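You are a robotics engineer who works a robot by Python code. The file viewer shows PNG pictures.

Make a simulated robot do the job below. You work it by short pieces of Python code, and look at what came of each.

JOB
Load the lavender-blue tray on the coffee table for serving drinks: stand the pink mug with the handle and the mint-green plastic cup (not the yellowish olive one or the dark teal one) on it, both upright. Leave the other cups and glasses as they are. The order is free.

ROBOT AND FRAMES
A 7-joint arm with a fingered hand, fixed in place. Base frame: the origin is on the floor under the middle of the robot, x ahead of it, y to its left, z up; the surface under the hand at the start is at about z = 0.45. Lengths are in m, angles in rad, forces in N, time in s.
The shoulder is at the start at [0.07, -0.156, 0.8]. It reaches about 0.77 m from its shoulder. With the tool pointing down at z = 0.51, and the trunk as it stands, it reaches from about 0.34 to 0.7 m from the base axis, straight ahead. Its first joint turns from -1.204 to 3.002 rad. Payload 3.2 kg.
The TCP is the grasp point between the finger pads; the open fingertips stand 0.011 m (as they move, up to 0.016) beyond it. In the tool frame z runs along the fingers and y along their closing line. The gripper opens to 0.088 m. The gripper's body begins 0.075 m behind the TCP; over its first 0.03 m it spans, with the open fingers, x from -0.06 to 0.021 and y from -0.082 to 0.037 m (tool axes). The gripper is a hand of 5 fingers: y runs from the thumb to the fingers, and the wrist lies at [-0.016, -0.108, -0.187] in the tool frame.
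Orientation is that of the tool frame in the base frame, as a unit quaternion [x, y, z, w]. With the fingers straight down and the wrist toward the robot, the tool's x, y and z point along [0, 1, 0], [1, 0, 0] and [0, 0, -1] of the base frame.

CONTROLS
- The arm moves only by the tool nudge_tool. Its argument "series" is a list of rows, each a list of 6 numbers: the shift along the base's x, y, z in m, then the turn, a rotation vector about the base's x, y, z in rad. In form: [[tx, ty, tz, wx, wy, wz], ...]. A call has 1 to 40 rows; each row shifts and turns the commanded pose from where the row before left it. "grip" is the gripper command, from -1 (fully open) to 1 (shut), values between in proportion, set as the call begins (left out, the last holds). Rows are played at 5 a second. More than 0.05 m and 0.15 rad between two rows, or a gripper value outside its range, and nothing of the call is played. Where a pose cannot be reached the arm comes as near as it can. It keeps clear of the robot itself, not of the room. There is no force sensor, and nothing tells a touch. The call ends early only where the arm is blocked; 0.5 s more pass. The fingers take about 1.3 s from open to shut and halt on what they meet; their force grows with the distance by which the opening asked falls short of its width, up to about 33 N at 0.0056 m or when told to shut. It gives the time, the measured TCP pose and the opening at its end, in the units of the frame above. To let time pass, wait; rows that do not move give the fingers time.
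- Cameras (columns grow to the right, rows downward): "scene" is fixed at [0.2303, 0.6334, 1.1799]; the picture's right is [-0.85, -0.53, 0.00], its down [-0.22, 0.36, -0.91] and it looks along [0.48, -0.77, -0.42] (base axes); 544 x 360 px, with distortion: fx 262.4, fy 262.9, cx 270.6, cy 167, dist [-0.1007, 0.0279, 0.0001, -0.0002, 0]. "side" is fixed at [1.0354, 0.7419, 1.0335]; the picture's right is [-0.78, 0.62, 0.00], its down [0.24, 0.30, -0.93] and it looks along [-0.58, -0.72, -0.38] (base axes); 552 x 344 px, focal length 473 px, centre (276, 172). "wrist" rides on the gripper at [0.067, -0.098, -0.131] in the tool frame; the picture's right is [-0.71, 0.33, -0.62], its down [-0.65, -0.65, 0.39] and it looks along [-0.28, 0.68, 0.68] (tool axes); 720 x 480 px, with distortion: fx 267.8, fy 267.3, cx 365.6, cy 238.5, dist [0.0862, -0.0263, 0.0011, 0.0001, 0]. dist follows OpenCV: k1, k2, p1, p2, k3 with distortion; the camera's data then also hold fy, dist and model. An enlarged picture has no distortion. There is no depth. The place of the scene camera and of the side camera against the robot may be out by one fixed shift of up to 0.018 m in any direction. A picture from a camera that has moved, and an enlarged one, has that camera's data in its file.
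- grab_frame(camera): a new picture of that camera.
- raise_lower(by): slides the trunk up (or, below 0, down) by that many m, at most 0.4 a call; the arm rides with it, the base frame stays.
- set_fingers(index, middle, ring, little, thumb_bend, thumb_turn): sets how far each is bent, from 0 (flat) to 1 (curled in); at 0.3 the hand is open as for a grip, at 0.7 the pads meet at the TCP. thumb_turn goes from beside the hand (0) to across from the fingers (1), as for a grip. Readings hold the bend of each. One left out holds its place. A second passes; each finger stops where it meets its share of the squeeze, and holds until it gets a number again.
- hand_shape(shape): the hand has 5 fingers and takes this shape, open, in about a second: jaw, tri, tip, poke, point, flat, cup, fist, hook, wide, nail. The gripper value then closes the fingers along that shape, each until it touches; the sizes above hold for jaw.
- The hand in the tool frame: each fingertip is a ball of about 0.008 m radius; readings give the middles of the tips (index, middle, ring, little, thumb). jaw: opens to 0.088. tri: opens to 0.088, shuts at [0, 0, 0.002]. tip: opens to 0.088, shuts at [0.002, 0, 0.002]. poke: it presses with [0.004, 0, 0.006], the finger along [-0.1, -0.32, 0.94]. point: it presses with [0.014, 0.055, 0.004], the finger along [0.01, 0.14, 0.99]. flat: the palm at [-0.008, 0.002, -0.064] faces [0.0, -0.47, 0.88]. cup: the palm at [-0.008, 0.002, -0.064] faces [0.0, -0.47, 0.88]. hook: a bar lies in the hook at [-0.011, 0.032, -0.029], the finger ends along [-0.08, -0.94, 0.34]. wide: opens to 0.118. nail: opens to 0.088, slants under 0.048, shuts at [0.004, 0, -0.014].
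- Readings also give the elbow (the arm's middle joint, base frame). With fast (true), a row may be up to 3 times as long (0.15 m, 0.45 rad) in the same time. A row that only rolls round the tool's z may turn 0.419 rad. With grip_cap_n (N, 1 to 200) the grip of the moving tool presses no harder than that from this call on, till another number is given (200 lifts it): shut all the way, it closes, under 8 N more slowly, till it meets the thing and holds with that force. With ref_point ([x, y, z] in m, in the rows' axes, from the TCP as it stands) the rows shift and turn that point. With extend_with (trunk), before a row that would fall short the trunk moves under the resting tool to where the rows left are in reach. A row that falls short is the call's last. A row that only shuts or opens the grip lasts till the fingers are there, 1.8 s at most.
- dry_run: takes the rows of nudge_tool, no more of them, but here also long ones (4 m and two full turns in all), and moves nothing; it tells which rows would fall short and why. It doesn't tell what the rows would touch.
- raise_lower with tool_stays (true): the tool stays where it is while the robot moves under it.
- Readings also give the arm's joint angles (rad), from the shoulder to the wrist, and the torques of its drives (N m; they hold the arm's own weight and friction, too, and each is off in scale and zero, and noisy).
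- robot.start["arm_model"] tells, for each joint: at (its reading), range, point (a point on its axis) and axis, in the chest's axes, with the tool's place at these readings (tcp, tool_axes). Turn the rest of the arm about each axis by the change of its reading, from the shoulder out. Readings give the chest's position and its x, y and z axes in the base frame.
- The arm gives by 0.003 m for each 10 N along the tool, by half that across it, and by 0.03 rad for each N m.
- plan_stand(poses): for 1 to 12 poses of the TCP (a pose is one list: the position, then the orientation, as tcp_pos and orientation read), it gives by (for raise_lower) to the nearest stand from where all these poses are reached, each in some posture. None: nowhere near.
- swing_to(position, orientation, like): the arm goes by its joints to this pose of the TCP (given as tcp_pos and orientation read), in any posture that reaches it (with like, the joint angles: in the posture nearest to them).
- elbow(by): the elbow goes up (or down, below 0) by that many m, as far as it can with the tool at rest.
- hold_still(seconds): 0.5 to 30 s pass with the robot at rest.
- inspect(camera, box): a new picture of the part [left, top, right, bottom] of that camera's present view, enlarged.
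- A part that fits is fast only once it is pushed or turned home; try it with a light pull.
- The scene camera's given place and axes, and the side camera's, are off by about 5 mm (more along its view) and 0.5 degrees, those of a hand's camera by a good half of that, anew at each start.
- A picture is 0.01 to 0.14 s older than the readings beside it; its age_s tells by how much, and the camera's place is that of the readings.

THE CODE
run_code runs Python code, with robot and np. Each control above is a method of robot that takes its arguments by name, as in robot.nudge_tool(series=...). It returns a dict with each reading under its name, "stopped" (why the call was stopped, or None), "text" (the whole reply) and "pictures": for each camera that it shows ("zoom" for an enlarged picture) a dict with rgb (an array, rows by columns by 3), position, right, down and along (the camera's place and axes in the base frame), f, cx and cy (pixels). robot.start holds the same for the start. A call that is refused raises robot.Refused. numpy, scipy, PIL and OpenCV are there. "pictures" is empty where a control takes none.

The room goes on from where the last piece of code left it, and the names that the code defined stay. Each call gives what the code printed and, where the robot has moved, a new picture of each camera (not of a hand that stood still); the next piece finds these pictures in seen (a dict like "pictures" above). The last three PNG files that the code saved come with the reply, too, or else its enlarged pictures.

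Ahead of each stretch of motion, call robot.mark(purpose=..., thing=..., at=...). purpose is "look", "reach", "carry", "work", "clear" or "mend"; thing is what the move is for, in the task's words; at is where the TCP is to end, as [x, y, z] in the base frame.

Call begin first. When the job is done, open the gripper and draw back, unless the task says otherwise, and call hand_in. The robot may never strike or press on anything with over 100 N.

Request:
begin()

```text
The code runs in /workdir/runs/start0.
t: 0.0
tcp_pos: [0.5162, -0.17, 0.7082]
orientation: [0.707, 0.707, 0.0, -0.001]
gripper_width: 0.088
shape: jaw
bend: [0.3, 0.3, 0.3, 0.3, 0.3, 0.98]
fingertips: [[0.009, 0.0501, -0.0009], [-0.0103, 0.0521, 0.003], [-0.0273, 0.0504, -0.0004], [-0.046, 0.047, -0.0196], [0.0, -0.0515, 0.0026]]
joint angles: [2.953, -0.065, -0.126, 1.976, 0.389, -0.363, -0.403]
joint torques: [7.8, -0.45, -0.88, -7.5, 0.06, 0.69, 0.04]
elbow: [0.1434, -0.1408, 1.0377]
trunk travel left (down, up): [-0.425, 0.415]
chest position: [0.0008, -0.0007, 0.7988]
chest axes: [[1.0, -0.0002, -0.0005], [0.0002, 1.0, 0.0009], [0.0005, -0.0009, 1.0]]
at 0 s; pictures: scene, wrist, side
```

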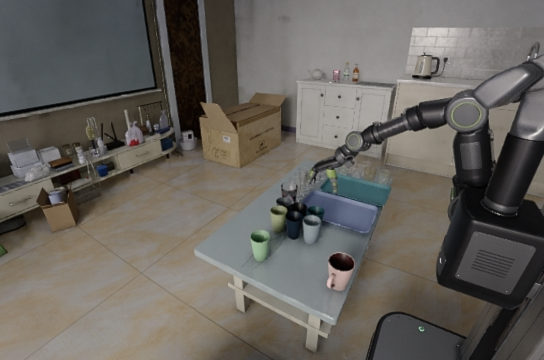

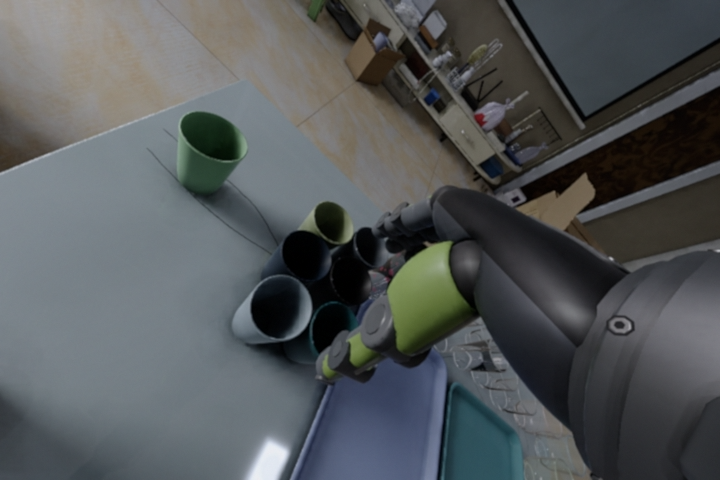

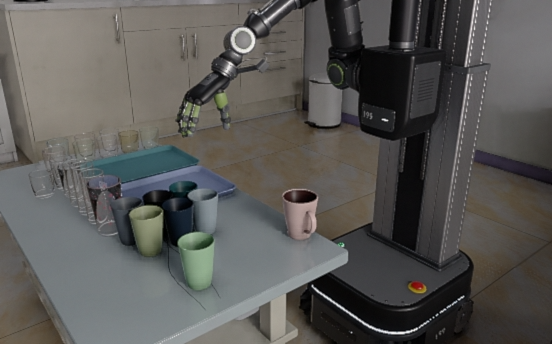

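```python
import numpy as np, json
from PIL import Image
print(robot.start.keys())
for k,v in robot.start.items():
    if k!='pictures': print(k, v)
for c,p in robot.start['pictures'].items():
    print(c,{k:(v if k!='rgb' else v.shape) for k,v in p.items()})
z1=robot.inspect(camera='side',box=[20,120,380,344])
z2=robot.inspect(camera='scene',box=[190,140,410,340])
for z in (z1,z2):
    print({k:(v if k!='rgb' else v.shape) for k,v in z['pictures']['zoom'].items()})
```

```text
dict_keys(['stopped', 'text', 't', 'tcp_pos', 'orientation', 'gripper_width', 'shape', 'bend', 'fingertips', 'joint angles', 'joint torques', 'elbow', 'trunk travel left (down, up)', 'chest position', 'chest axes', 'pictures', 'arm_model'])
stopped None
text t: 0.0
tcp_pos: [0.5162, -0.17, 0.7082]
orientation: [0.707, 0.707, 0.0, -0.001]
gripper_width: 0.088
shape: jaw
bend: [0.3, 0.3, 0.3, 0.3, 0.3, 0.98]
fingertips: [[0.009, 0.0501, -0.0009], [-0.0103, 0.0521, 0.003], [-0.0273, 0.0504, -0.0004], [-0.046, 0.047, -0.0196], [0.0, -0.0515, 0.0026]]
joint angles: [2.953, -0.065, -0.126, 1.976, 0.389, -0.363, -0.403]
joint torques: [7.8, -0.45, -0.88, -7.5, 0.06, 0.69, 0.04]
elbow: [0.1434, -0.1408, 1.0377]
trunk travel left (down, up): [-0.425, 0.415]
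chest position: [0.0008, -0.0007, 0.7988]
chest axes: [[1.0, -0.0002, -0.0005], [0.0002, 1.0, 0.0009], [0.0005, -0.0009, 1.0]]
t 0.0
tcp_pos [0.5162, -0.17, 0.7082]
orientation [0.707, 0.707, 0.0, -0.001]
gripper_width 0.088
shape jaw
bend [0.3, 0.3, 0.3, 0.3, 0.3, 0.98]
fingertips [[0.009, 0.0501, -0.0009], [-0.0103, 0.0521, 0.003], [-0.0273, 0.0504, -0.0004], [-0.046, 0.047, -0.0196], [0.0, -0.0515, 0.0026]]
joint angles [2.953, -0.065, -0.126, 1.976, 0.389, -0.363, -0.403]
joint torques [7.8, -0.45, -0.88, -7.5, 0.06, 0.69, 0.04]
elbow [0.1434, -0.1408, 1.0377]
trunk travel left (down, up) [-0.425, 0.415]
chest position [0.0008, -0.0007, 0.7988]
chest axes [[1.0, -0.0002, -0.0005], [0.0002, 1.0, 0.0009], [0.0005, -0.0009, 1.0]]
arm_model {'at': [2.95257, -0.06528, -0.12566, 1.97571, 0.38973, -0.3632, -0.40265], 'range': [[-1.15192, 2.96706], [-0.40143, 2.56563], [-2.56563, 2.56563], [0.03491, 2.51327], [-2.86234, 2.86234], [-2.00713, 2.00713], [-3.00197, 3.00197]], 'point': [[0.0696, -0.0893, 0.0004], [0.0696, -0.155, 0.0004], [0.0835, -0.15, 0.0735], [0.1435, -0.1421, 0.239], [0.2389, -0.1554, 0.2092], [0.4083, -0.1844, 0.0961], [0.4414, -0.1845, 0.0522]], 'axis': [[0.0, -1.0, 0.0009], [0.9823, -0.0002, -0.1874], [0.187, 0.0661, 0.9801], [0.1109, 0.9899, -0.0879], [0.8235, -0.1411, -0.5495], [-0.314, -0.92, -0.2344], [0.6019, -0.002, -0.7986]], 'slides': [False, False, False, False, False, False, False], 'tcp': [0.5161, -0.1687, -0.0907], 'tool_axes': [[0.0012, 1.0, -0.0016], [1.0, -0.0012, 0.0001], [0.0001, -0.0016, -1.0]]}
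scene {'position': array([0.2303, 0.6334, 1.1799]), 'right': array([-0.8487, -0.5289,  0.    ]), 'down': array([-0.2215,  0.3555, -0.9081]), 'along': array([ 0.4802, -0.7707, -0.4188]), 'f': 262.4, 'cx': 270.6, 'cy': 167.0, 'fy': 262.9, 'dist': array([-1.007e-01,  2.790e-02,  1.000e-04, -2.000e-04,  0.000e+00]), 'model': 'radial', 'age_s': 0.046, 'rgb': (360, 544, 3)}
wrist {'position': array([ 0.4179, -0.1029,  0.8396]), 'right': array([ 0.3326, -0.708 ,  0.623 ]), 'down': array([-0.655 , -0.6487, -0.3875]), 'along': array([ 0.6785, -0.2792, -0.6795]), 'f': 267.8, 'cx': 365.6, 'cy': 238.5, 'fy': 267.3, 'dist': array([ 0.0862, -0.0263,  0.0011,  0.0001,  0.    ]), 'model': 'radial', 'age_s': 0.028, 'rgb': (480, 720, 3)}
side {'position': array([1.0354, 0.7419, 1.0335]), 'right': array([-0.781 ,  0.6246,  0.    ]), 'down': array([ 0.2364,  0.2956, -0.9256]), 'along': array([-0.5781, -0.7229, -0.3785]), 'f': 472.6, 'cx': 276.0, 'cy': 172.0, 'age_s': 0.038, 'rgb': (344, 552, 3)}
{'position': array([1.0354, 0.7419, 1.0335]), 'right': array([-0.781 ,  0.6246,  0.    ]), 'down': array([ 0.2364,  0.2956, -0.9256]), 'along': array([-0.5781, -0.7229, -0.3785]), 'f': 724.6, 'cx': 392.5, 'cy': 80.3, 'age_s': 0.038, 'rgb': (344, 552, 3)}
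{'position': array([0.2303, 0.6334, 1.1799]), 'right': array([-0.8487, -0.5289,  0.    ]), 'down': array([-0.2215,  0.3555, -0.9081]), 'along': array([ 0.4802, -0.7707, -0.4188]), 'f': 443.4, 'cx': 217.7, 'cy': 46.7, 'age_s': 0.046, 'rgb': (358, 544, 3)}
at 0 s; pictures: 002_zoom.png, 003_zoom.png
```

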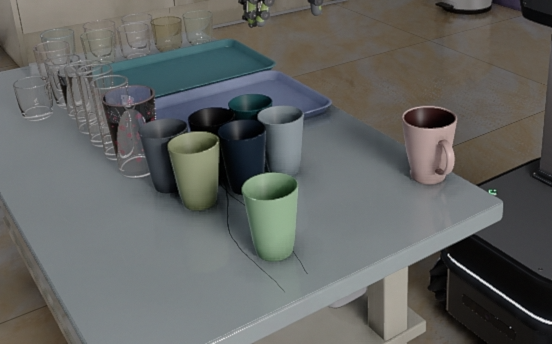

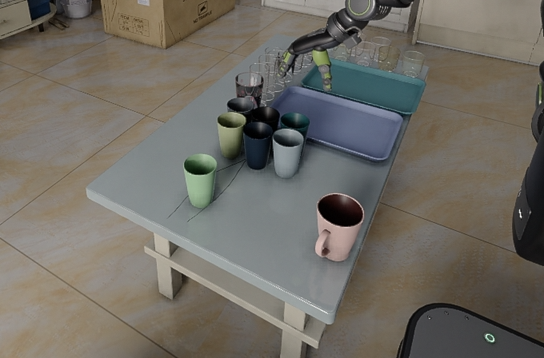

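```python
Z={}
def zoom(cam,box,name):
    z=robot.inspect(camera=cam,box=box)['pictures']['zoom']
    Z[name]=z
    print(name,{k:(v if k!='rgb' else v.shape) for k,v in z.items() if k in('f','cx','cy','rgb')})
    return z
zoom('side',[255,180,351,250],'mug_side')
zoom('scene',[305,245,375,297],'mug_scene')
zoom('side',[150,225,250,297],'cup_side')
```

```text
mug_side {'f': 2322.3, 'cx': 143.3, 'cy': -39.3, 'rgb': (344, 552, 3)}
mug_scene {'f': 1671.3, 'cx': -184.7, 'cy': -501.1, 'rgb': (358, 544, 3)}
cup_side {'f': 2257.8, 'cx': 639.1, 'cy': -253.2, 'rgb': (344, 552, 3)}
at 0 s; pictures: 004_zoom.png, 005_zoom.png, 006_zoom.png
```

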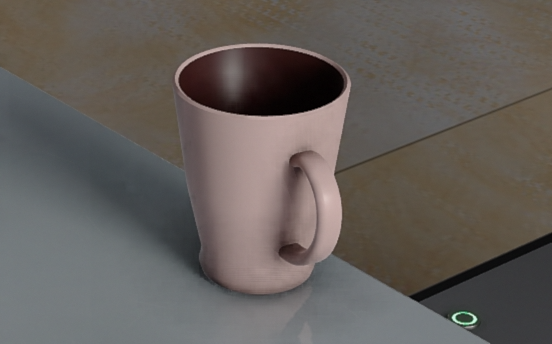

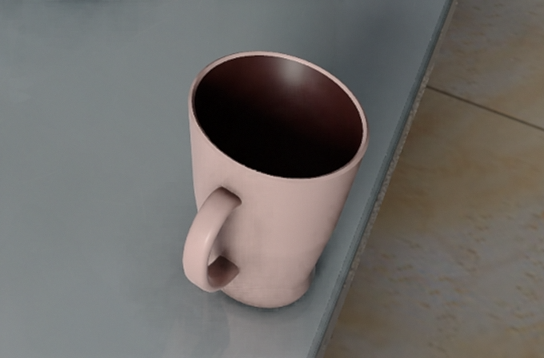

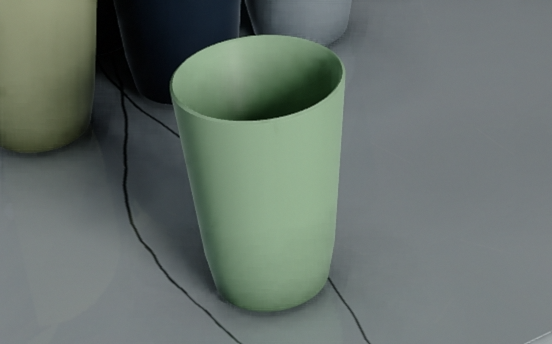

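```python
zoom('scene',[225,220,295,270],'cup_scene')
zoom('wrist',[130,100,290,210],'cup_wrist')
zoom('scene',[285,170,395,245],'tray_scene')
```

```text
cup_scene {'f': 1825.2, 'cx': 347.2, 'cy': -369.7, 'rgb': (358, 544, 3)}
cup_wrist {'f': 1194.1, 'cx': 1025.8, 'cy': 604.3, 'rgb': (482, 720, 3)}
tray_scene {'f': 1217.5, 'cx': -59.2, 'cy': -14.2, 'rgb': (358, 544, 3)}
at 0 s; pictures: 007_zoom.png, 008_zoom.png, 009_zoom.png
```

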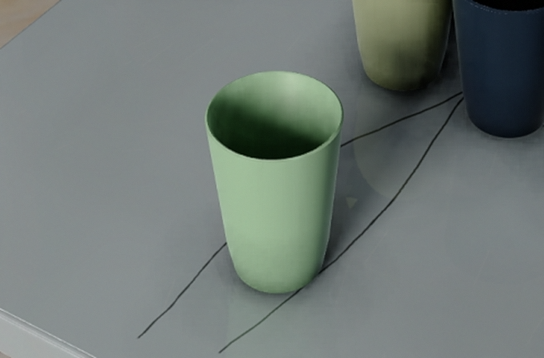

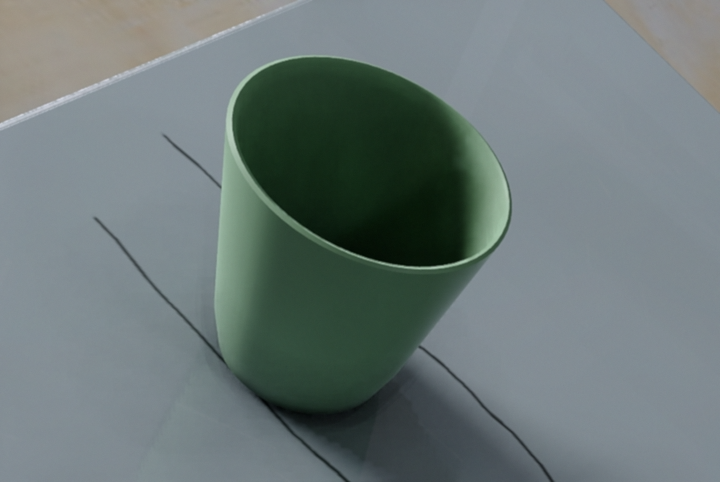

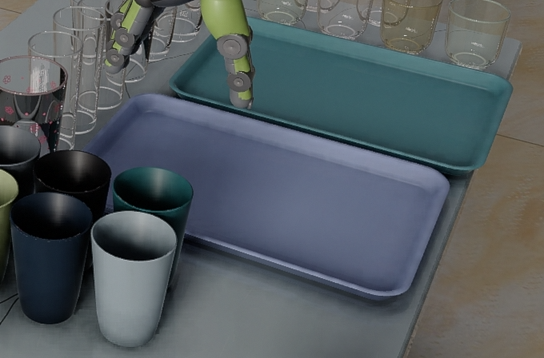

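```python
import cv2
from scipy.optimize import least_squares
from scipy.spatial.transform import Rotation as Rot
def Rcam(p): return np.stack([p['right'],p['down'],p['along']],1)
def ray(p,u,v):
    f=p['f']; fy=p.get('fy',f)
    if 'dist' in p:
        K=np.array([[f,0,p['cx']],[0,fy,p['cy']],[0,0,1]])
        x,y=cv2.undistortPointsIter(np.array([[[u,v]]],float),K,np.array(p['dist']),None,None,(3,100,1e-9))[0,0]
    else: x,y=(u-p['cx'])/f,(v-p['cy'])/fy
    d=Rcam(p)@np.array([x,y,1.]); return np.array(p['position']),d/np.linalg.norm(d)
def proj(p,P):
    P=np.atleast_2d(P); c=(P-p['position'])@Rcam(p)
    x,y=c[:,0]/c[:,2],c[:,1]/c[:,2]
    if 'dist' in p:
        k1,k2,p1,p2,k3=p['dist']; r2=x*x+y*y; s=1+k1*r2+k2*r2**2+k3*r2**3
        x,y=x*s+2*p1*x*y+p2*(r2+2*x*x),y*s+p1*(r2+2*y*y)+2*p2*x*y
    return np.stack([p['f']*x+p['cx'],p.get('fy',p['f'])*y+p['cy']],1)
def onz(p,u,v,z):
    o,d=ray(p,u,v); return o+d*(z-o[2])/d[2]
def tri(obs):
    A=np.zeros((3,3));b=np.zeros(3);rs=[]
    for p,u,v in obs:
        o,d=ray(p,u,v);M=np.eye(3)-np.outer(d,d);A+=M;b+=M@o;rs.append((o,M))
    X=np.linalg.solve(A,b); return X,[round(float(np.linalg.norm(M@(X-o))),4) for o,M in rs]
np.set_printoptions(precision=4,suppress=True)
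print('crack1',tri([(Z['cup_scene'],138,337),(Z['cup_wrist'],164,134)]))
print('crack2',tri([(Z['cup_scene'],220,352),(Z['cup_wrist'],95,217)]))
print('cup rim', tri([(Z['cup_scene'],274.5,115),(Z['cup_side'],258,78),(Z['cup_wrist'],369,164)]))
print('cup rim fixed', tri([(Z['cup_scene'],274.5,115),(Z['cup_side'],258,78)]))
print('mug rim', tri([(Z['mug_scene'],278.5,116),(Z['mug_side'],263,79.5)]))
rim={'mug_side':[(174,80),(262,44),(351,82),(262,116),(200,54),(325,54),(200,106),(330,105)],
'mug_scene':[(189,100),(250,52),(368,135),(300,180),(215,147),(330,74)],
'cup_side':[(171,88),(270,35),(346,70),(245,122)],
'cup_scene':[(206,118),(275,71),(343,110),(272,160)],
'cup_wrist':[(227,115),(320,56),(512,208),(420,270),(290,225),(440,101)]}
def circ(P):
    A=np.c_[2*P[:,0],2*P[:,1],np.ones(len(P))];s=np.linalg.lstsq(A,(P[:,:2]**2).sum(1),rcond=None)[0]
    r=np.sqrt(s[2]+s[0]**2+s[1]**2);return s[:2],r,np.std(np.linalg.norm(P[:,:2]-s[:2],axis=1))
for n,pts in rim.items():
    for z in (0.55,0.56,0.57,0.58):
        print(n,z,circ(np.array([onz(Z[n],u,v,z) for u,v in pts])))
```

```text
crack1 (array([0.6957, 0.0914, 0.4503]), [0.0002, 0.0002])
crack2 (array([0.6537, 0.0776, 0.4512]), [0.0002, 0.0002])
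cup rim (array([0.6569, 0.0131, 0.5561]), [0.0037, 0.0033, 0.0031])
cup rim fixed (array([0.6569, 0.0195, 0.5608]), [0.0005, 0.0005])
mug rim (array([ 0.3634, -0.0082,  0.5623]), [0.0015, 0.0015])
mug_side 0.55 (array([ 0.3467, -0.0257]), np.float64(0.042652514861696696), np.float64(0.0009299319894671695))
mug_side 0.56 (array([ 0.361 , -0.0098]), np.float64(0.041770353230638164), np.float64(0.0009106986494574646))
mug_side 0.57 (array([0.3752, 0.006 ]), np.float64(0.04088819159957897), np.float64(0.0008914653094478379))
mug_side 0.58 (array([0.3894, 0.0219]), np.float64(0.04000602996852086), np.float64(0.0008722319694381744))
mug_scene 0.55 (array([ 0.3676, -0.0251]), np.float64(0.042919447119962054), np.float64(0.000404999425247873))
mug_scene 0.56 (array([ 0.3654, -0.0146]), np.float64(0.04223807790072294), np.float64(0.0003985698423736619))
mug_scene 0.57 (array([ 0.3632, -0.0042]), np.float64(0.041556708681479114), np.float64(0.00039214025949939704))
mug_scene 0.58 (array([0.361 , 0.0063]), np.float64(0.040875339462239355), np.float64(0.0003857106766251821))
cup_side 0.55 (array([0.6477, 0.0035]), np.float64(0.03564833423811089), np.float64(0.00040602576274335076))
cup_side 0.56 (array([0.6557, 0.0187]), np.float64(0.03491103673575986), np.float64(0.00039762812545808595))
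cup_side 0.57 (array([0.6638, 0.034 ]), np.float64(0.03417373923342746), np.float64(0.00038923048817277067))
cup_side 0.58 (array([0.6718, 0.0493]), np.float64(0.03343644173108622), np.float64(0.00038083285088748515))
cup_scene 0.55 (array([0.6651, 0.0073]), np.float64(0.035580595500694694), np.float64(0.00029563746189841824))
cup_scene 0.56 (array([0.6582, 0.0172]), np.float64(0.03501573448306598), np.float64(0.0002909440587884199))
cup_scene 0.57 (array([0.6513, 0.0272]), np.float64(0.03445087346543451), np.float64(0.0002862506556784147))
cup_scene 0.58 (array([0.6444, 0.0371]), np.float64(0.03388601244779447), np.float64(0.00028155725256842244))
cup_wrist 0.55 (array([0.663 , 0.0112]), np.float64(0.03501517550080048), np.float64(0.0005316854250649925))
cup_wrist 0.56 (array([0.6545, 0.0073]), np.float64(0.03380608794897684), np.float64(0.0005133261217133285))
cup_wrist 0.57 (array([0.646 , 0.0033]), np.float64(0.03259700039715341), np.float64(0.0004949668183616708))
cup_wrist 0.58 (array([ 0.6376, -0.0006]), np.float64(0.031387912845329595), np.float64(0.00047660751500989485))
at 0 s; pictures: none, as the robot has not moved
```

```python
zoom('side',[160,260,260,325],'crack_side')
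zoom('side',[90,150,250,235],'tray_side')
zoom('wrist',[220,190,440,390],'cluster_wrist')
```

```text
crack_side {'f': 2501.0, 'cx': 625.3, 'cy': -465.7, 'rgb': (344, 552, 3)}
tray_side {'f': 1630.4, 'cx': 641.7, 'cy': 101.3, 'rgb': (344, 552, 3)}
cluster_wrist {'f': 657.9, 'cx': 444.0, 'cy': 118.9, 'rgb': (482, 720, 3)}
at 0 s; pictures: 010_zoom.png, 011_zoom.png, 012_zoom.png
```

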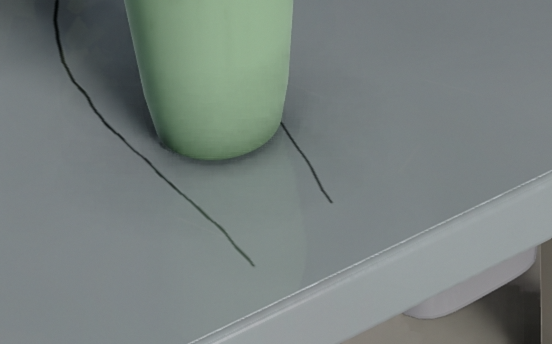

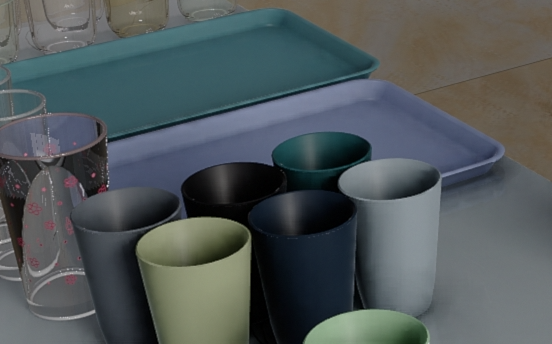

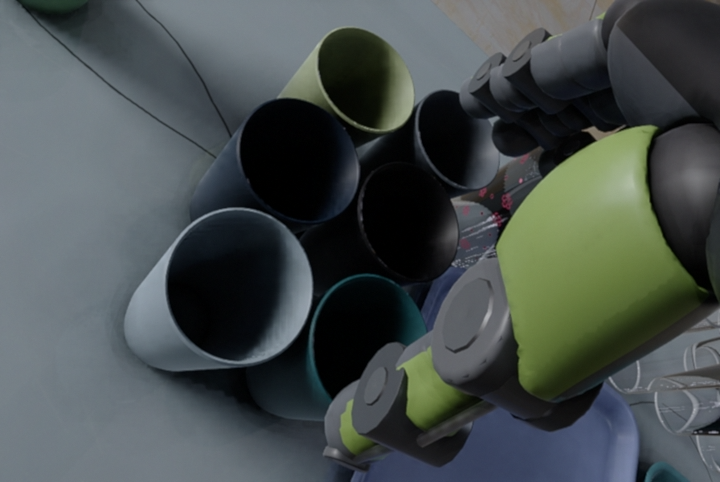

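```python
zoom('wrist',[270,330,530,480],'tray_wrist')
zoom('scene',[260,178,345,248],'cluster_scene')
zoom('side',[160,50,290,145],'hand_side')
```

```text
tray_wrist {'f': 763.3, 'cx': 267.2, 'cy': -186.0, 'rgb': (482, 720, 3)}
cluster_scene {'f': 1319.7, 'cx': 108.5, 'cy': -55.5, 'rgb': (358, 544, 3)}
hand_side {'f': 1711.2, 'cx': 460.7, 'cy': 441.8, 'rgb': (344, 552, 3)}
at 0 s; pictures: 013_zoom.png, 014_zoom.png, 015_zoom.png
```

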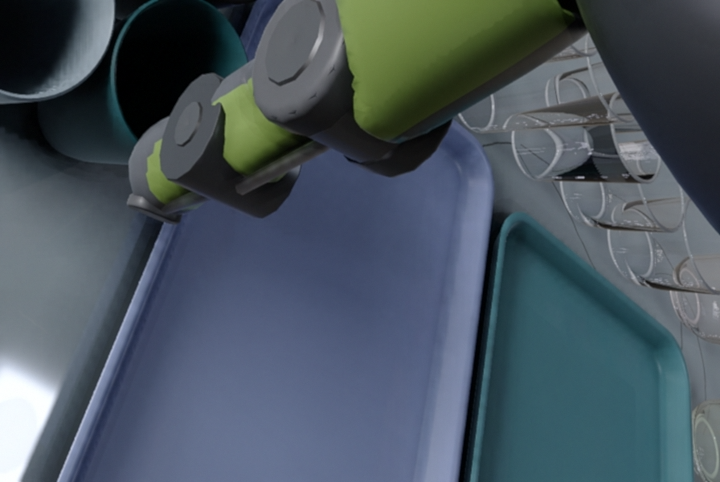

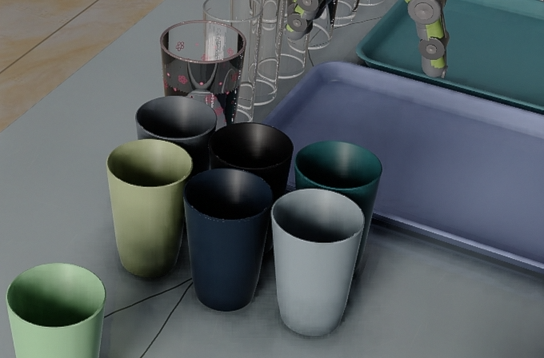

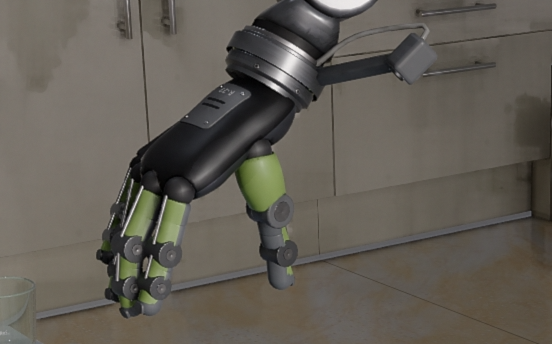

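```python
S=robot.start
R0=Rot.from_quat(S['orientation']).as_matrix(); p0=np.array(S['tcp_pos'])
tips=p0+np.array(S['fingertips'])@R0.T
print(tips)
for n in ('hand_side','tray_scene','cluster_scene','tray_wrist','cluster_wrist'): print(n,proj(Z[n],tips))
print('crack1 fixed',tri([(Z['cup_scene'],138,337),(Z['crack_side'],254,266)]))
print('crack2 fixed',tri([(Z['cup_scene'],220,352),(Z['crack_side'],332,203)]))
print('thumb fixed',tri([(Z['hand_side'],281,277),(Z['tray_scene'],241.5,97)]))
cl={'grey':[(318,215),(390,179),(239,287)],'olive':[(150,163),(193.5,241.5),(366,80)],'navy':[(228,194),(303,213),(298,160)],'black':[(251,146),(234,183),(409,222)],'teal':[(338,165),(321,151),None],'dgrey':[(176,117),(126,208),(458,141)]}
for k,v in cl.items():
    print(k,tri([(Z['cluster_scene'],*v[0]),(Z['tray_side'],*v[1])]), None if v[2] is None else onz(Z['cluster_wrist'],*v[2],0.551))
print('crack wrist',onz(Z['cup_wrist'],164,134,0.45),onz(Z['cup_wrist'],95,217,0.45))
```

```text
[[ 0.5663 -0.161   0.709 ]
 [ 0.5683 -0.1803  0.7051]
 [ 0.5666 -0.1973  0.7085]
 [ 0.5632 -0.216   0.7277]
 [ 0.4647 -0.17    0.7057]]
hand_side [[137.6763 315.1414]
 [120.0755 314.2751]
 [109.0558 302.058 ]
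 [ 97.3886 265.0035]
 [270.3203 286.4937]]
tray_scene [[110.1015  74.5331]
 [117.5946  68.3664]
 [128.3826  56.8204]
 [142.9727  28.1934]
 [236.5364 107.6617]]
cluster_scene [[292.0131  40.6815]
 [300.1352  33.9973]
 [311.8287  21.482 ]
 [327.6436  -9.548 ]
 [429.0612  76.5911]]
tray_wrist [[ 301.1885 -219.1164]
 [ 341.8541 -172.4702]
 [ 389.3196 -134.3327]
 [ 484.4311 -106.1725]
 [ 157.3192  163.4241]]
cluster_wrist [[473.2952  90.3565]
 [508.3455 130.5615]
 [549.2567 163.4329]
 [631.2349 187.7045]
 [349.2921 420.074 ]]
crack1 fixed (array([0.689 , 0.0993, 0.4612]), [0.0001, 0.0001])
crack2 fixed (array([0.6479, 0.0851, 0.4606]), [0.0003, 0.0003])
thumb fixed (array([ 0.4603, -0.1658,  0.715 ]), [0.003, 0.003])
grey (array([ 0.5356, -0.1621,  0.5616]), [0.0023, 0.0023]) [ 0.5388 -0.1695  0.551 ]
olive (array([ 0.6818, -0.1554,  0.562 ]), [0.0013, 0.0013]) [ 0.6857 -0.1649  0.551 ]
navy (array([ 0.6076, -0.1508,  0.5615]), [0.0017, 0.0017]) [ 0.6111 -0.1586  0.551 ]
black (array([ 0.6225, -0.2218,  0.5616]), [0.0017, 0.0017]) [ 0.6262 -0.231   0.551 ]
teal (array([ 0.5495, -0.2343,  0.5612]), [0.002, 0.002]) None
dgrey (array([ 0.6969, -0.2261,  0.5634]), [0.0014, 0.0014]) [ 0.6998 -0.2372  0.551 ]
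crack wrist [0.6958 0.0915 0.45  ] [0.6547 0.0782 0.45  ]
at 0 s; pictures: none, as the robot has not moved
```

```python
SH=np.array([0.005,-0.007,-0.010])
def cor(p):
    q=dict(p); q['position']=np.array(p['position'])+SH; return q
C={k:(cor(v) if 'wrist' not in k else v) for k,v in Z.items()}
print('tray corners tri', tri([(C['tray_scene'],443,177),(C['tray_side'],383,82)]), tri([(C['tray_scene'],398,291),(C['tray_side'],501,153)]))
for z in (0.465,0.47,0.475):
  print(z)
  print(' scene',np.array([onz(C['tray_scene'],u,v,z)[:2] for u,v in [(140,96),(300,135),(440,172),(449,186),(410,283),(390,294),(300,268),(190,236),(90,147),(125,103)]]).round(3).tolist())
  print(' wrist',np.array([onz(C['tray_wrist'],u,v,z)[:2] for u,v in [(60,480),(163,225),(458,480),(493,200),(470,130)]]).round(3).tolist())
  print(' side',np.array([onz(C['tray_side'],u,v,z)[:2] for u,v in [(110,143),(360,80),(392,84),(500,145),(498,158),(442,175)]]).round(3).tolist())
print('mug rim',tri([(C['mug_scene'],278.5,116),(C['mug_side'],263,79.5)]))
print('handle top attach',tri([(C['mug_scene'],228,195),(C['mug_side'],301,159)]))
print('handle bottom attach',tri([(C['mug_scene'],224,268),(C['mug_side'],292,254)]))
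print('handle outer',tri([(C['mug_scene'],195,258),(C['mug_side'],331,215)]))
def sil(p,u,v,c):
    o,d=ray(p,u,v); t=((c-o[:2])@d[:2])/(d[:2]@d[:2]); X=o+t*d; return round(X[2],4), round(float(np.linalg.norm(X[:2]-c)),4)
mc=onz(C['mug_side'],263,79.5,0.5523)[:2]
print([sil(C['mug_side'],u,v,mc) for u,v in [(175,90),(181,140),(188,190),(197,230),(201,245),(199,260),(203,272),(350,95),(341,140),(336,170)]])
cc=onz(C['cup_side'],258,78,0.551)[:2]
print([sil(C['cup_side'],u,v,cc) for u,v in [(172,95),(181,140),(193,200),(205,255),(216,290),(345,80),(342,140),(338,200),(333,250),(328,280)]])
```

```text
tray corners tri (array([ 0.351 , -0.5166,  0.4739]), [0.0072, 0.0072]) (array([ 0.349 , -0.3238,  0.4662]), [0.0048, 0.0048])
0.465
 scene [[0.687, -0.534], [0.505, -0.548], [0.36, -0.553], [0.346, -0.531], [0.344, -0.351], [0.356, -0.325], [0.435, -0.319], [0.539, -0.312], [0.689, -0.405], [0.695, -0.511]]
 wrist [[0.423, -0.309], [0.526, -0.308], [0.501, -0.547], [0.659, -0.546], [0.693, -0.512]]
 side [[0.6, -0.541], [0.36, -0.537], [0.342, -0.51], [0.343, -0.33], [0.359, -0.309], [0.414, -0.31]]
0.47
 scene [[0.684, -0.526], [0.503, -0.54], [0.359, -0.545], [0.346, -0.523], [0.344, -0.344], [0.355, -0.319], [0.434, -0.313], [0.537, -0.305], [0.686, -0.397], [0.692, -0.502]]
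 wrist [[0.423, -0.306], [0.524, -0.305], [0.499, -0.541], [0.656, -0.54], [0.69, -0.506]]
 side [[0.604, -0.53], [0.366, -0.526], [0.348, -0.499], [0.349, -0.321], [0.365, -0.3], [0.419, -0.3]]
0.475
 scene [[0.681, -0.518], [0.501, -0.531], [0.358, -0.536], [0.345, -0.515], [0.343, -0.337], [0.354, -0.312], [0.432, -0.306], [0.535, -0.299], [0.682, -0.39], [0.689, -0.494]]
 wrist [[0.423, -0.304], [0.523, -0.302], [0.498, -0.535], [0.653, -0.534], [0.686, -0.501]]
 side [[0.608, -0.519], [0.372, -0.515], [0.355, -0.488], [0.355, -0.311], [0.371, -0.29], [0.425, -0.291]]
mug rim (array([ 0.3684, -0.0152,  0.5523]), [0.0015, 0.0015])
handle top attach (array([0.3781, 0.0229, 0.5286]), [0.0019, 0.0019])
handle bottom attach (array([0.3765, 0.0168, 0.4747]), [0.0018, 0.0018])
handle outer (array([0.3829, 0.0499, 0.5113]), [0.0011, 0.0011])
[(np.float64(0.5465), 0.0419), (np.float64(0.5198), 0.0389), (np.float64(0.4926), 0.0353), (np.float64(0.4705), 0.0307), (np.float64(0.4622), 0.0287), (np.float64(0.4538), 0.0296), (np.float64(0.447), 0.0276), (np.float64(0.5461), 0.0415), (np.float64(0.5219), 0.038), (np.float64(0.5057), 0.0361)]
[(np.float64(0.5479), 0.0346), (np.float64(0.5264), 0.0327), (np.float64(0.4971), 0.03), (np.float64(0.4695), 0.0271), (np.float64(0.4514), 0.0238), (np.float64(0.547), 0.035), (np.float64(0.5186), 0.0323), (np.float64(0.4896), 0.0292), (np.float64(0.4649), 0.0259), (np.float64(0.45), 0.023)]
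at 0 s; pictures: none, as the robot has not moved
```

```python
CUP=np.array([0.663,0.011]); MUG=np.array([0.368,-0.016])
Rd=Rot.from_matrix(np.array([[0,1,0],[1,0,0],[0,0,-1.]]).T)
def Ry(deg): return Rot.from_rotvec([0,0,np.radians(deg)])*Rd
def rows_between(poses):
    out=[]
    for (a,Ra),(b,Rb) in zip(poses[:-1],poses[1:]):
        out.append(list(map(float,np.r_[np.array(b)-np.array(a),(Rb*Ra.inv()).as_rotvec()])))
    return out
cur=(p0,Rot.from_quat(S['orientation']))
for y1,y2,y3,y4 in [(0,0,0,0),(10,-15,0,-15)]:
    poses=[cur,([0.663,0.017,0.62],Ry(y1)),([0.663,0.017,0.53],Ry(y1)),([0.655,0.0,0.68],Ry(y1)),([0.595,-0.417,0.68],Ry(y2)),([0.595,-0.417,0.535],Ry(y2)),([0.595,-0.417,0.63],Ry(y2)),
       ([0.368,-0.01,0.63],Ry(y3)),([0.368,-0.01,0.53],Ry(y3)),([0.368,-0.01,0.61],Ry(y3)),([0.445,-0.417,0.61],Ry(y4)),([0.445,-0.417,0.535],Ry(y4)),([0.42,-0.40,0.68],Ry(y4))]
    r=robot.dry_run(series=rows_between(poses)); print(r['text'])
```

```text
would fall short: row 1, 10, 11 (row 1: the arm would meet the robot's body; short by 0.115 m and 0.0 rad; another posture of the arm reaches the last pose; with extend_with the robot looks for a place from which the rows are in reach)
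fingertips at the last pose, as now bent (base frame): [[0.47, -0.39, 0.681], [0.472, -0.409, 0.677], [0.471, -0.427, 0.681], [0.467, -0.445, 0.7], [0.368, -0.399, 0.678]]
would fall short: row 7, 8, 10 (row 7: joint 1 at its end (1 is at the shoulder); short by 0.181 m and 0.087 rad; another posture of the arm reaches the last pose; with extend_with the robot looks for a place from which the rows are in reach)
fingertips at the last pose, as now bent (base frame): [[0.471, -0.404, 0.681], [0.468, -0.422, 0.677], [0.462, -0.44, 0.681], [0.454, -0.456, 0.7], [0.37, -0.386, 0.678]]
at 0 s; pictures: scene, wrist, side
```

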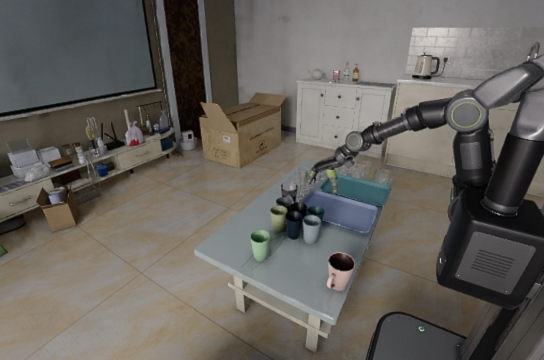

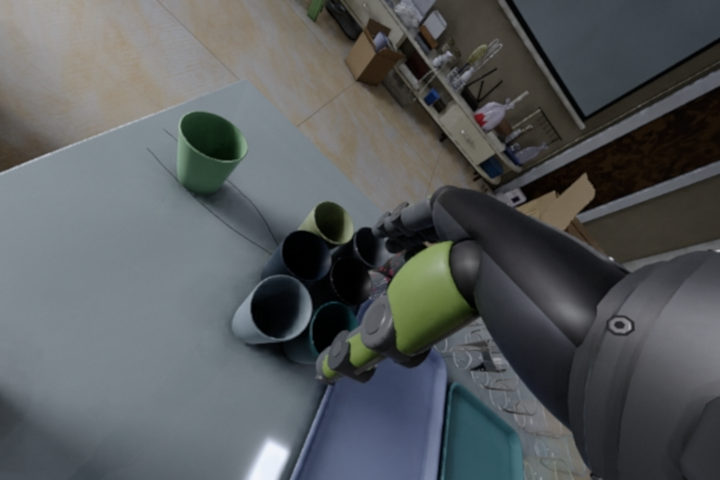

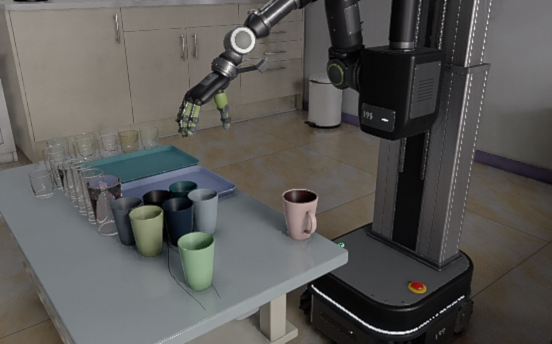

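```python
def Q(R): return list(map(float,R.as_quat()))
def plan(y1,y2,y3,y4):
    return [([0.663,0.017,0.62],Ry(y1)),([0.663,0.017,0.53],Ry(y1)),([0.655,0.0,0.68],Ry(y1)),([0.595,-0.417,0.68],Ry(y2)),([0.595,-0.417,0.535],Ry(y2)),([0.595,-0.417,0.63],Ry(y2)),
       ([0.368,-0.01,0.63],Ry(y3)),([0.368,-0.01,0.53],Ry(y3)),([0.368,-0.01,0.61],Ry(y3)),([0.445,-0.417,0.61],Ry(y4)),([0.445,-0.417,0.535],Ry(y4)),([0.42,-0.40,0.68],Ry(y4))]
for ys in [(0,0,0,0),(20,0,30,0),(30,10,60,20),(40,20,80,40)]:
    print(ys, robot.plan_stand(poses=[list(p)+Q(R) for p,R in plan(*ys)])['text'])
    for h in (0,0.1,0.2):
        poses=[cur]+([(p0-[0,0,h],cur[1])] if h else [])+[(np.array(p)-[0,0,h],R) for p,R in plan(*ys)]
        r=robot.dry_run(series=rows_between(poses)); print('  ',h,r['text'].split('\n')[0])
```

```text
(0, 0, 0, 0) by: 0.0
   0 would fall short: row 1, 10, 11 (row 1: the arm would meet the robot's body; short by 0.115 m and 0.0 rad; another posture of the arm reaches the last pose; with extend_with the robot looks for a place from which the rows are in reach)
   0.1 would fall short: row 2 (row 2: the arm would meet the robot's body; short by 0.112 m and 0.0 rad; another posture of the arm reaches the last pose; with extend_with the robot looks for a place from which the rows are in reach)
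   0.2 would fall short: row 3, 4, 5, 6, 7, 8, 11 (row 3: the arm is stretched; short by 0.066 m and 0.0 rad; another posture of the arm reaches the last pose; with extend_with the robot looks for a place from which the rows are in reach)
(20, 0, 30, 0) by: None
   0 would fall short: row 7, 8, 9, 10 (row 7: joint 1 at its end (1 is at the shoulder); short by 0.129 m and 0.14 rad; another posture of the arm reaches the last pose; with extend_with the robot looks for a place from which the rows are in reach)
   0.1 every row is in reach
   0.2 would fall short: row 3, 4, 6 (row 3: the arm is stretched; short by 0.068 m and 0.0 rad; another posture of the arm reaches the last pose; with extend_with the robot looks for a place from which the rows are in reach)
(30, 10, 60, 20) by: 0.0
   0 would fall short: row 10 (row 10: joint 1 at its end (1 is at the shoulder); short by 0.342 m and 0.576 rad; another posture of the arm reaches the last pose; with extend_with the robot looks for a place from which the rows are in reach)
   0.1 every row is in reach
   0.2 would fall short: row 3, 4, 6, 7 (row 3: the arm is stretched; short by 0.086 m and 0.0 rad; another posture of the arm reaches the last pose; with extend_with the robot looks for a place from which the rows are in reach)
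(40, 20, 80, 40) by: None
   0 every row is in reach
   0.1 would fall short: row 3, 6 (row 3: the arm is stretched; short by 0.014 m and 0.0 rad; another posture of the arm reaches the last pose; with extend_with the robot looks for a place from which the rows are in reach)
   0.2 would fall short: row 2, 3, 4, 6, 7 (row 2: the arm is stretched; short by 0.01 m and 0.017 rad; another posture of the arm reaches the last pose; with extend_with the robot looks for a place from which the rows are in reach)
at 0 s; pictures: scene, wrist, side
```

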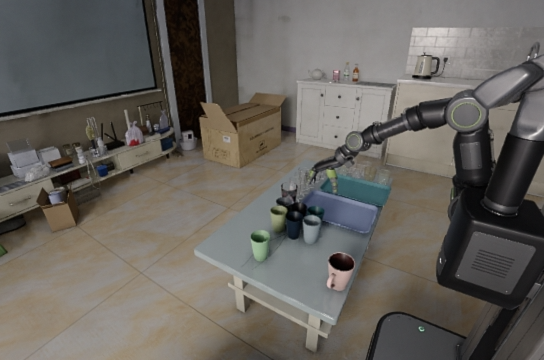

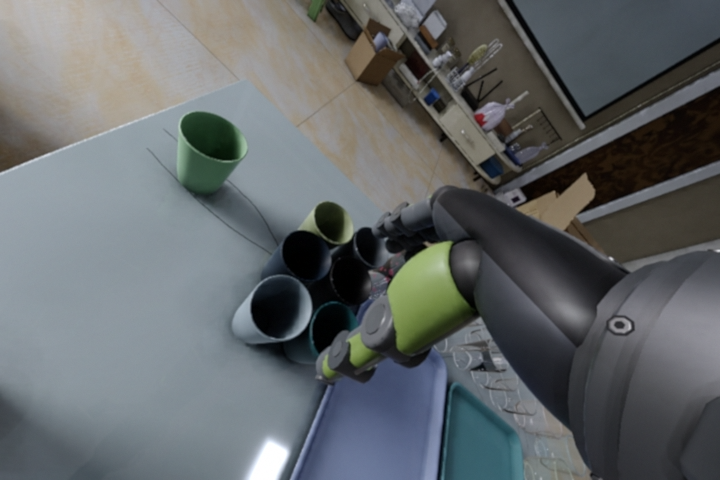

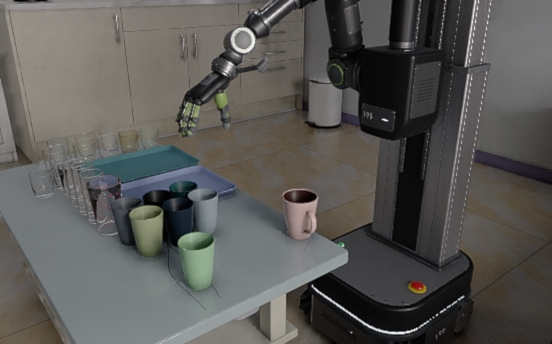

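```python
def plan2(y1,y2,y3,y4,h):
    a=[([0.663,0.017,0.62],Ry(y1)),([0.663,0.017,0.53],Ry(y1)),([0.655,0.0,0.68],Ry(y1)),([0.595,-0.417,0.68],Ry(y2)),([0.595,-0.417,0.535],Ry(y2))]
    b=[([0.55,-0.35,0.66],Ry(y2)),([0.368,-0.01,0.63],Ry(y3)),([0.368,-0.01,0.53],Ry(y3)),([0.368,-0.01,0.60],Ry(y3)),([0.445,-0.417,0.60],Ry(y4)),([0.445,-0.417,0.535],Ry(y4)),([0.44,-0.41,0.68],Ry(y4))]
    return a+[(np.array(p)-[0,0,h],R) for p,R in b]
for y1,y2 in [(20,0),(30,10),(30,20)]:
  for y3,y4 in [(0,0),(15,0),(20,10),(25,15)]:
    for h in (0.1,0.14):
        r=robot.dry_run(series=rows_between([cur]+plan2(y1,y2,y3,y4,h))); print(y1,y2,y3,y4,h,r['text'].split('\n')[0][:130])
```

```text
20 0 0 0 0.1 every row is in reach
20 0 0 0 0.14 every row is in reach
20 0 15 0 0.1 every row is in reach
20 0 15 0 0.14 every row is in reach
20 0 20 10 0.1 every row is in reach
20 0 20 10 0.14 every row is in reach
20 0 25 15 0.1 every row is in reach
20 0 25 15 0.14 every row is in reach
30 10 0 0 0.1 every row is in reach
30 10 0 0 0.14 every row is in reach
30 10 15 0 0.1 every row is in reach
30 10 15 0 0.14 every row is in reach
30 10 20 10 0.1 every row is in reach
30 10 20 10 0.14 every row is in reach
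30 10 25 15 0.1 every row is in reach
30 10 25 15 0.14 every row is in reach
30 20 0 0 0.1 every row is in reach
30 20 0 0 0.14 every row is in reach
30 20 15 0 0.1 every row is in reach
30 20 15 0 0.14 every row is in reach
30 20 20 10 0.1 every row is in reach
30 20 20 10 0.14 every row is in reach
30 20 25 15 0.1 every row is in reach
30 20 25 15 0.14 every row is in reach
at 0 s; pictures: scene, wrist, side
```

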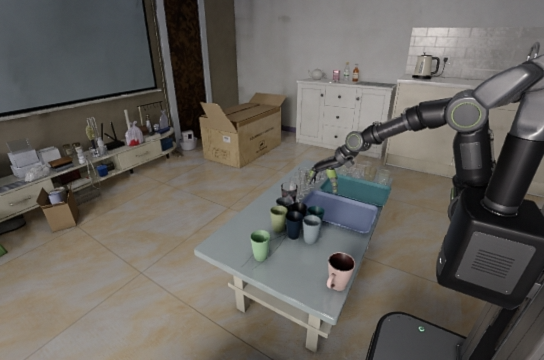

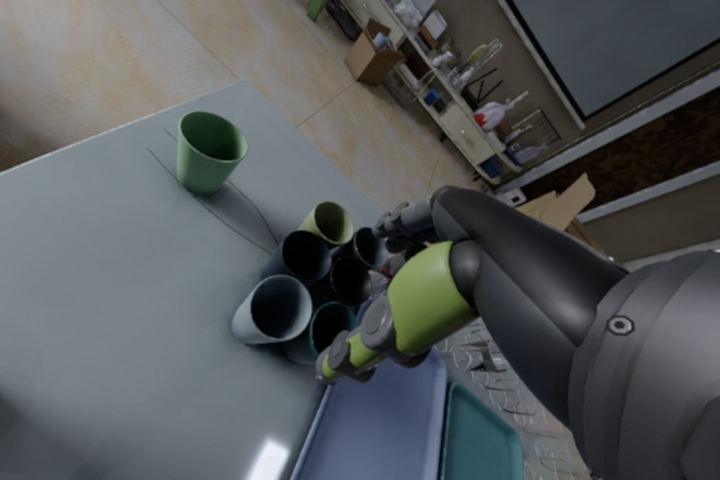

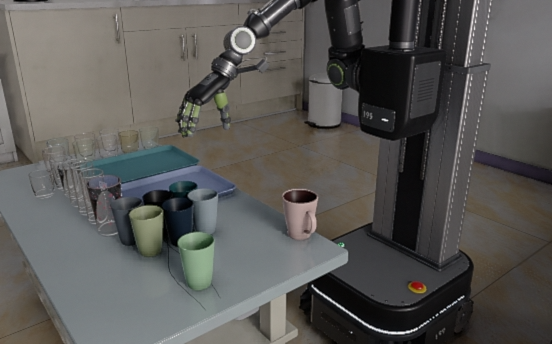

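```python
from scipy.interpolate import splev
def path_rows(p_start,R_start,way,R_end,step=0.038,rot_span=(0,1),nmin=3):
    # clamped B-spline through control points, eased
    P=np.array([p_start]+[np.array(w,float) for w in way]); k=min(3,len(P)-1)
    n=len(P); kn=np.r_[np.zeros(k),np.linspace(0,1,n-k+1),np.ones(k)]
    u=np.linspace(0,1,600); X=np.array(splev(u,(kn,P.T,k))).T
    s=np.r_[0,np.cumsum(np.linalg.norm(np.diff(X,axis=0),axis=1))]; L=s[-1]
    rv=(R_end*R_start.inv()).as_rotvec()
    for N in range(nmin,41):
        t=(np.arange(N)+0.5)/N; w=np.minimum(1,np.minimum(t,1-t)/0.3); w=np.sin(w*np.pi/2)
        f=np.r_[0,np.cumsum(w)/w.sum()]
        g=np.clip((f-rot_span[0])/(rot_span[1]-rot_span[0]),0,1)
        if np.diff(f).max()*L<=step and np.diff(g).max()*np.linalg.norm(rv)<=0.11: break
    pts=np.stack([np.interp(f*L,s,X[:,i]) for i in range(3)],1)
    rows=[list(map(float,np.r_[pts[i+1]-pts[i],rv*(g[i+1]-g[i])])) for i in range(N)]
    return rows,pts
def show(r):
    print({k:r.get(k) for k in ('stopped','t','tcp_pos','orientation','gripper_width','bend','fingertips','joint angles','joint torques','elbow','chest position')})
def tcp_for(c,z,R,xc=-0.006):
    return np.r_[c,z]-R.apply([xc,0,0])
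cmd_p,cmd_R=cur
R1=Ry(25); hov=tcp_for(CUP,0.59,R1)
rows,pts=path_rows(cmd_p,cmd_R,[[0.62,-0.04,0.70],[hov[0],hov[1],0.66],hov],R1,rot_span=(0,0.8))
print(pts); d=robot.dry_run(series=rows); print(d['text'])
if 'every row' in d['text']:
    robot.mark(purpose='reach',thing='mint-green plastic cup',at=list(map(float,tcp_for(CUP,0.53,R1))))
    r=robot.nudge_tool(series=rows,grip=-1); show(r); cmd_p,cmd_R=hov,R1
```

```text
[[ 0.5162 -0.17    0.7082]
 [ 0.5221 -0.1625  0.7077]
 [ 0.5383 -0.1422  0.7058]
 [ 0.5603 -0.1144  0.702 ]
 [ 0.5828 -0.0857  0.696 ]
 [ 0.6047 -0.0575  0.6871]
 [ 0.6256 -0.0302  0.6737]
 [ 0.644  -0.0058  0.6533]
 [ 0.6564  0.0109  0.6247]
 [ 0.6602  0.0161  0.5995]
 [ 0.6605  0.0164  0.59  ]]
every row is in reach
fingertips at the last pose, as now bent (base frame): [[0.702, 0.046, 0.591], [0.712, 0.03, 0.587], [0.719, 0.013, 0.591], [0.723, -0.005, 0.61], [0.614, -0.005, 0.588]]
{'stopped': None, 't': 3.1, 'tcp_pos': [0.661, 0.0173, 0.5893], 'orientation': [0.538, 0.843, 0.002, 0.001], 'gripper_width': 0.088, 'bend': [0.3, 0.3, 0.3, 0.3, 0.3, 0.98], 'fingertips': [[0.009, 0.0501, -0.0009], [-0.0103, 0.0521, 0.003], [-0.0273, 0.0504, -0.0004], [-0.046, 0.047, -0.0196], [0.0, -0.0515, 0.0026]], 'joint angles': [2.091, -0.201, 0.098, 0.997, 0.314, -0.461, -0.445], 'joint torques': [13.29, 1.58, -0.43, -7.78, 0.06, 0.67, 0.07], 'elbow': [0.2947, -0.1028, 0.8957], 'chest position': [0.0013, -0.0004, 0.7988]}
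at 3 s; pictures: scene, wrist, side
```

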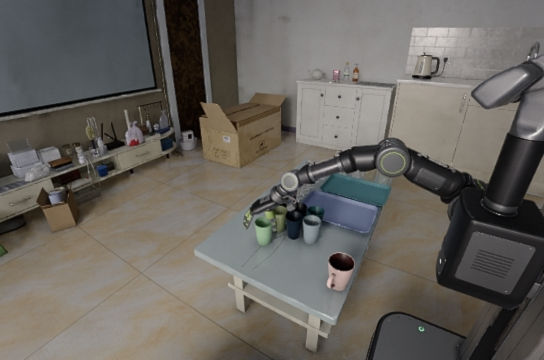

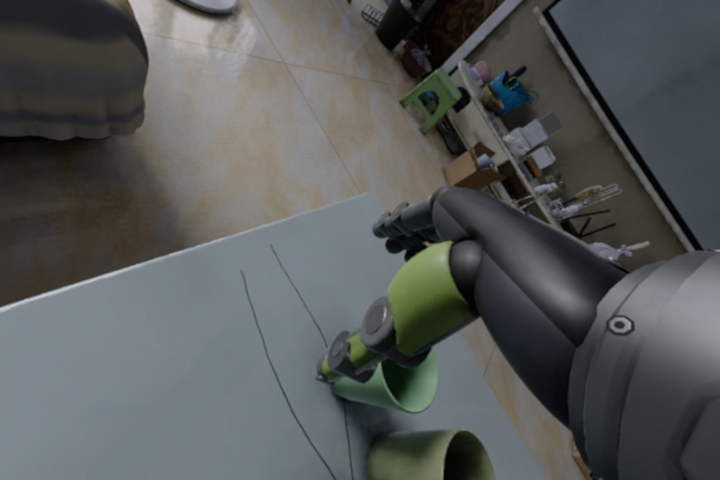

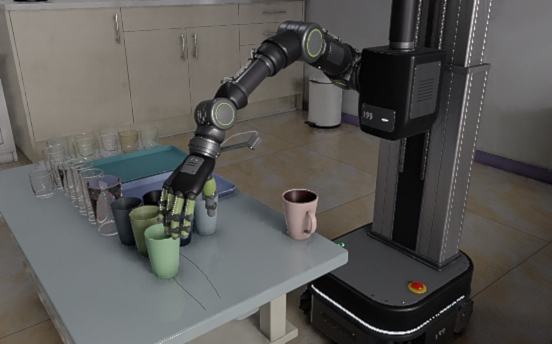

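```python
zoom('side',[105,185,225,290],'cup_side2')
zoom('scene',[228,200,308,256],'cup_scene2')
zoom('wrist',[300,320,520,480],'cup_wrist2')
a=robot.start['pictures']
for c in ('scene','side'):
    print(c,seen[c]['age_s'])
```

```text
cup_side2 {'f': 1548.2, 'cx': 639.7, 'cy': -42.6, 'rgb': (344, 552, 3)}
cup_scene2 {'f': 1649.0, 'cx': 288.3, 'cy': -207.6, 'rgb': (358, 544, 3)}
cup_wrist2 {'f': 856.7, 'cx': 223.9, 'cy': -253.1, 'rgb': (482, 720, 3)}
scene 0.038
side 0.029
at 3 s; pictures: 064_zoom.png, 065_zoom.png, 066_zoom.png
```

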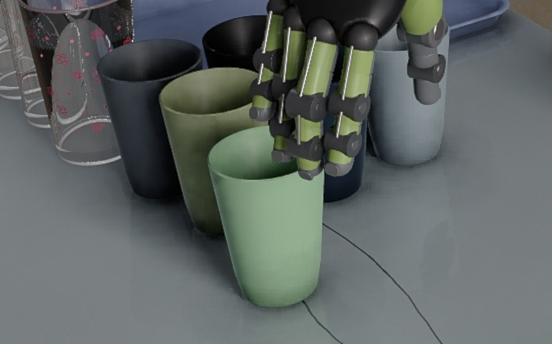

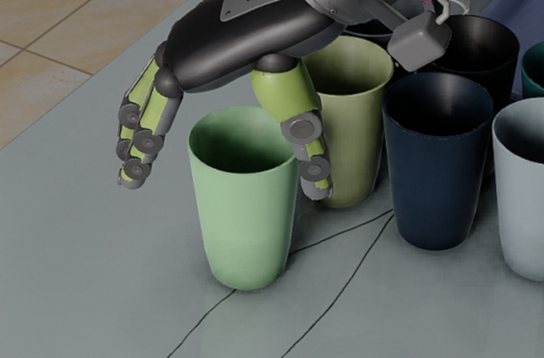

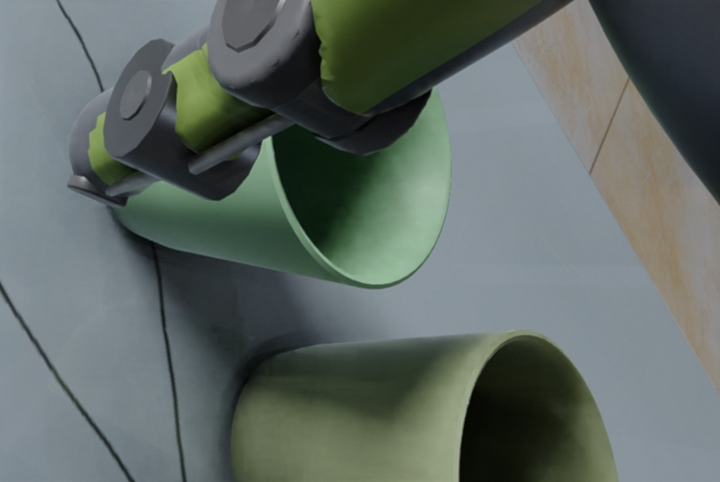

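```python
C={k:(cor(v) if 'wrist' not in k else v) for k,v in Z.items()}
rim2={'cup_side2':[(208,156),(235,134),(265,127),(225,176),(260,181),(295,174)],
'cup_scene2':[(187,142),(205,115),(240,105),(205,166),(245,174),(285,166)],
'cup_wrist2':[(268,150),(283,210),(320,262),(378,289),(425,262),(451,180),(440,100)]}
for n,pts in rim2.items():
    for z in (0.548,0.551,0.554):
        print(n,z,circ(np.array([onz(C[n],u,v,z) for u,v in pts])))
w=seen['wrist']; print(onz(w,271,245,0.451),onz(w,242,270,0.451))
R=Rot.from_quat(r['orientation']); tips=np.array(r['tcp_pos'])+R.apply(r['fingertips'])
ims=[]
for n in ('cup_side2','cup_scene2'):
    im=C[n]['rgb'].copy()
    for u,v in proj(C[n],tips): cv2.circle(im,(int(round(u)),int(round(v))),3,(255,0,0),-1)
    Image.fromarray(im).save(n+'_ov.png')
dif=[np.abs(seen[c]['rgb'].astype(int)-a[c]['rgb'].astype(int)).max(2).clip(0,80)*3 for c in ('scene','side')]
Image.fromarray(np.hstack([dif[0][:344],dif[1]]).astype(np.uint8)).save('dif.png')
```

```text
cup_side2 0.548 (array([ 0.695 , -0.0681]), np.float64(0.034547477661435795), np.float64(0.000447511790418144))
cup_side2 0.551 (array([ 0.6972, -0.063 ]), np.float64(0.0343295125026838), np.float64(0.0004446883721820195))
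cup_side2 0.554 (array([ 0.6993, -0.058 ]), np.float64(0.03411154734394278), np.float64(0.00044186495394601364))
cup_scene2 0.548 (array([ 0.7003, -0.0698]), np.float64(0.03581537873403153), np.float64(0.0005574464679028369))
cup_scene2 0.551 (array([ 0.6981, -0.0664]), np.float64(0.03564260797312615), np.float64(0.0005547573870156822))
cup_scene2 0.554 (array([ 0.6958, -0.0631]), np.float64(0.03546983721223491), np.float64(0.0005520683061286195))
cup_wrist2 0.548 (array([ 0.7047, -0.0662]), np.float64(0.03615648174756204), np.float64(0.000217998335613875))
cup_wrist2 0.551 (array([ 0.702 , -0.0645]), np.float64(0.035540178081403244), np.float64(0.0002142824548932127))
cup_wrist2 0.554 (array([ 0.6992, -0.0627]), np.float64(0.034923874415254956), np.float64(0.00021056657417250338))
[0.6995 0.094  0.451 ] [0.659 0.081 0.451]
at 3 s; pictures: cup_side2_ov.png, cup_scene2_ov.png, dif.png
```

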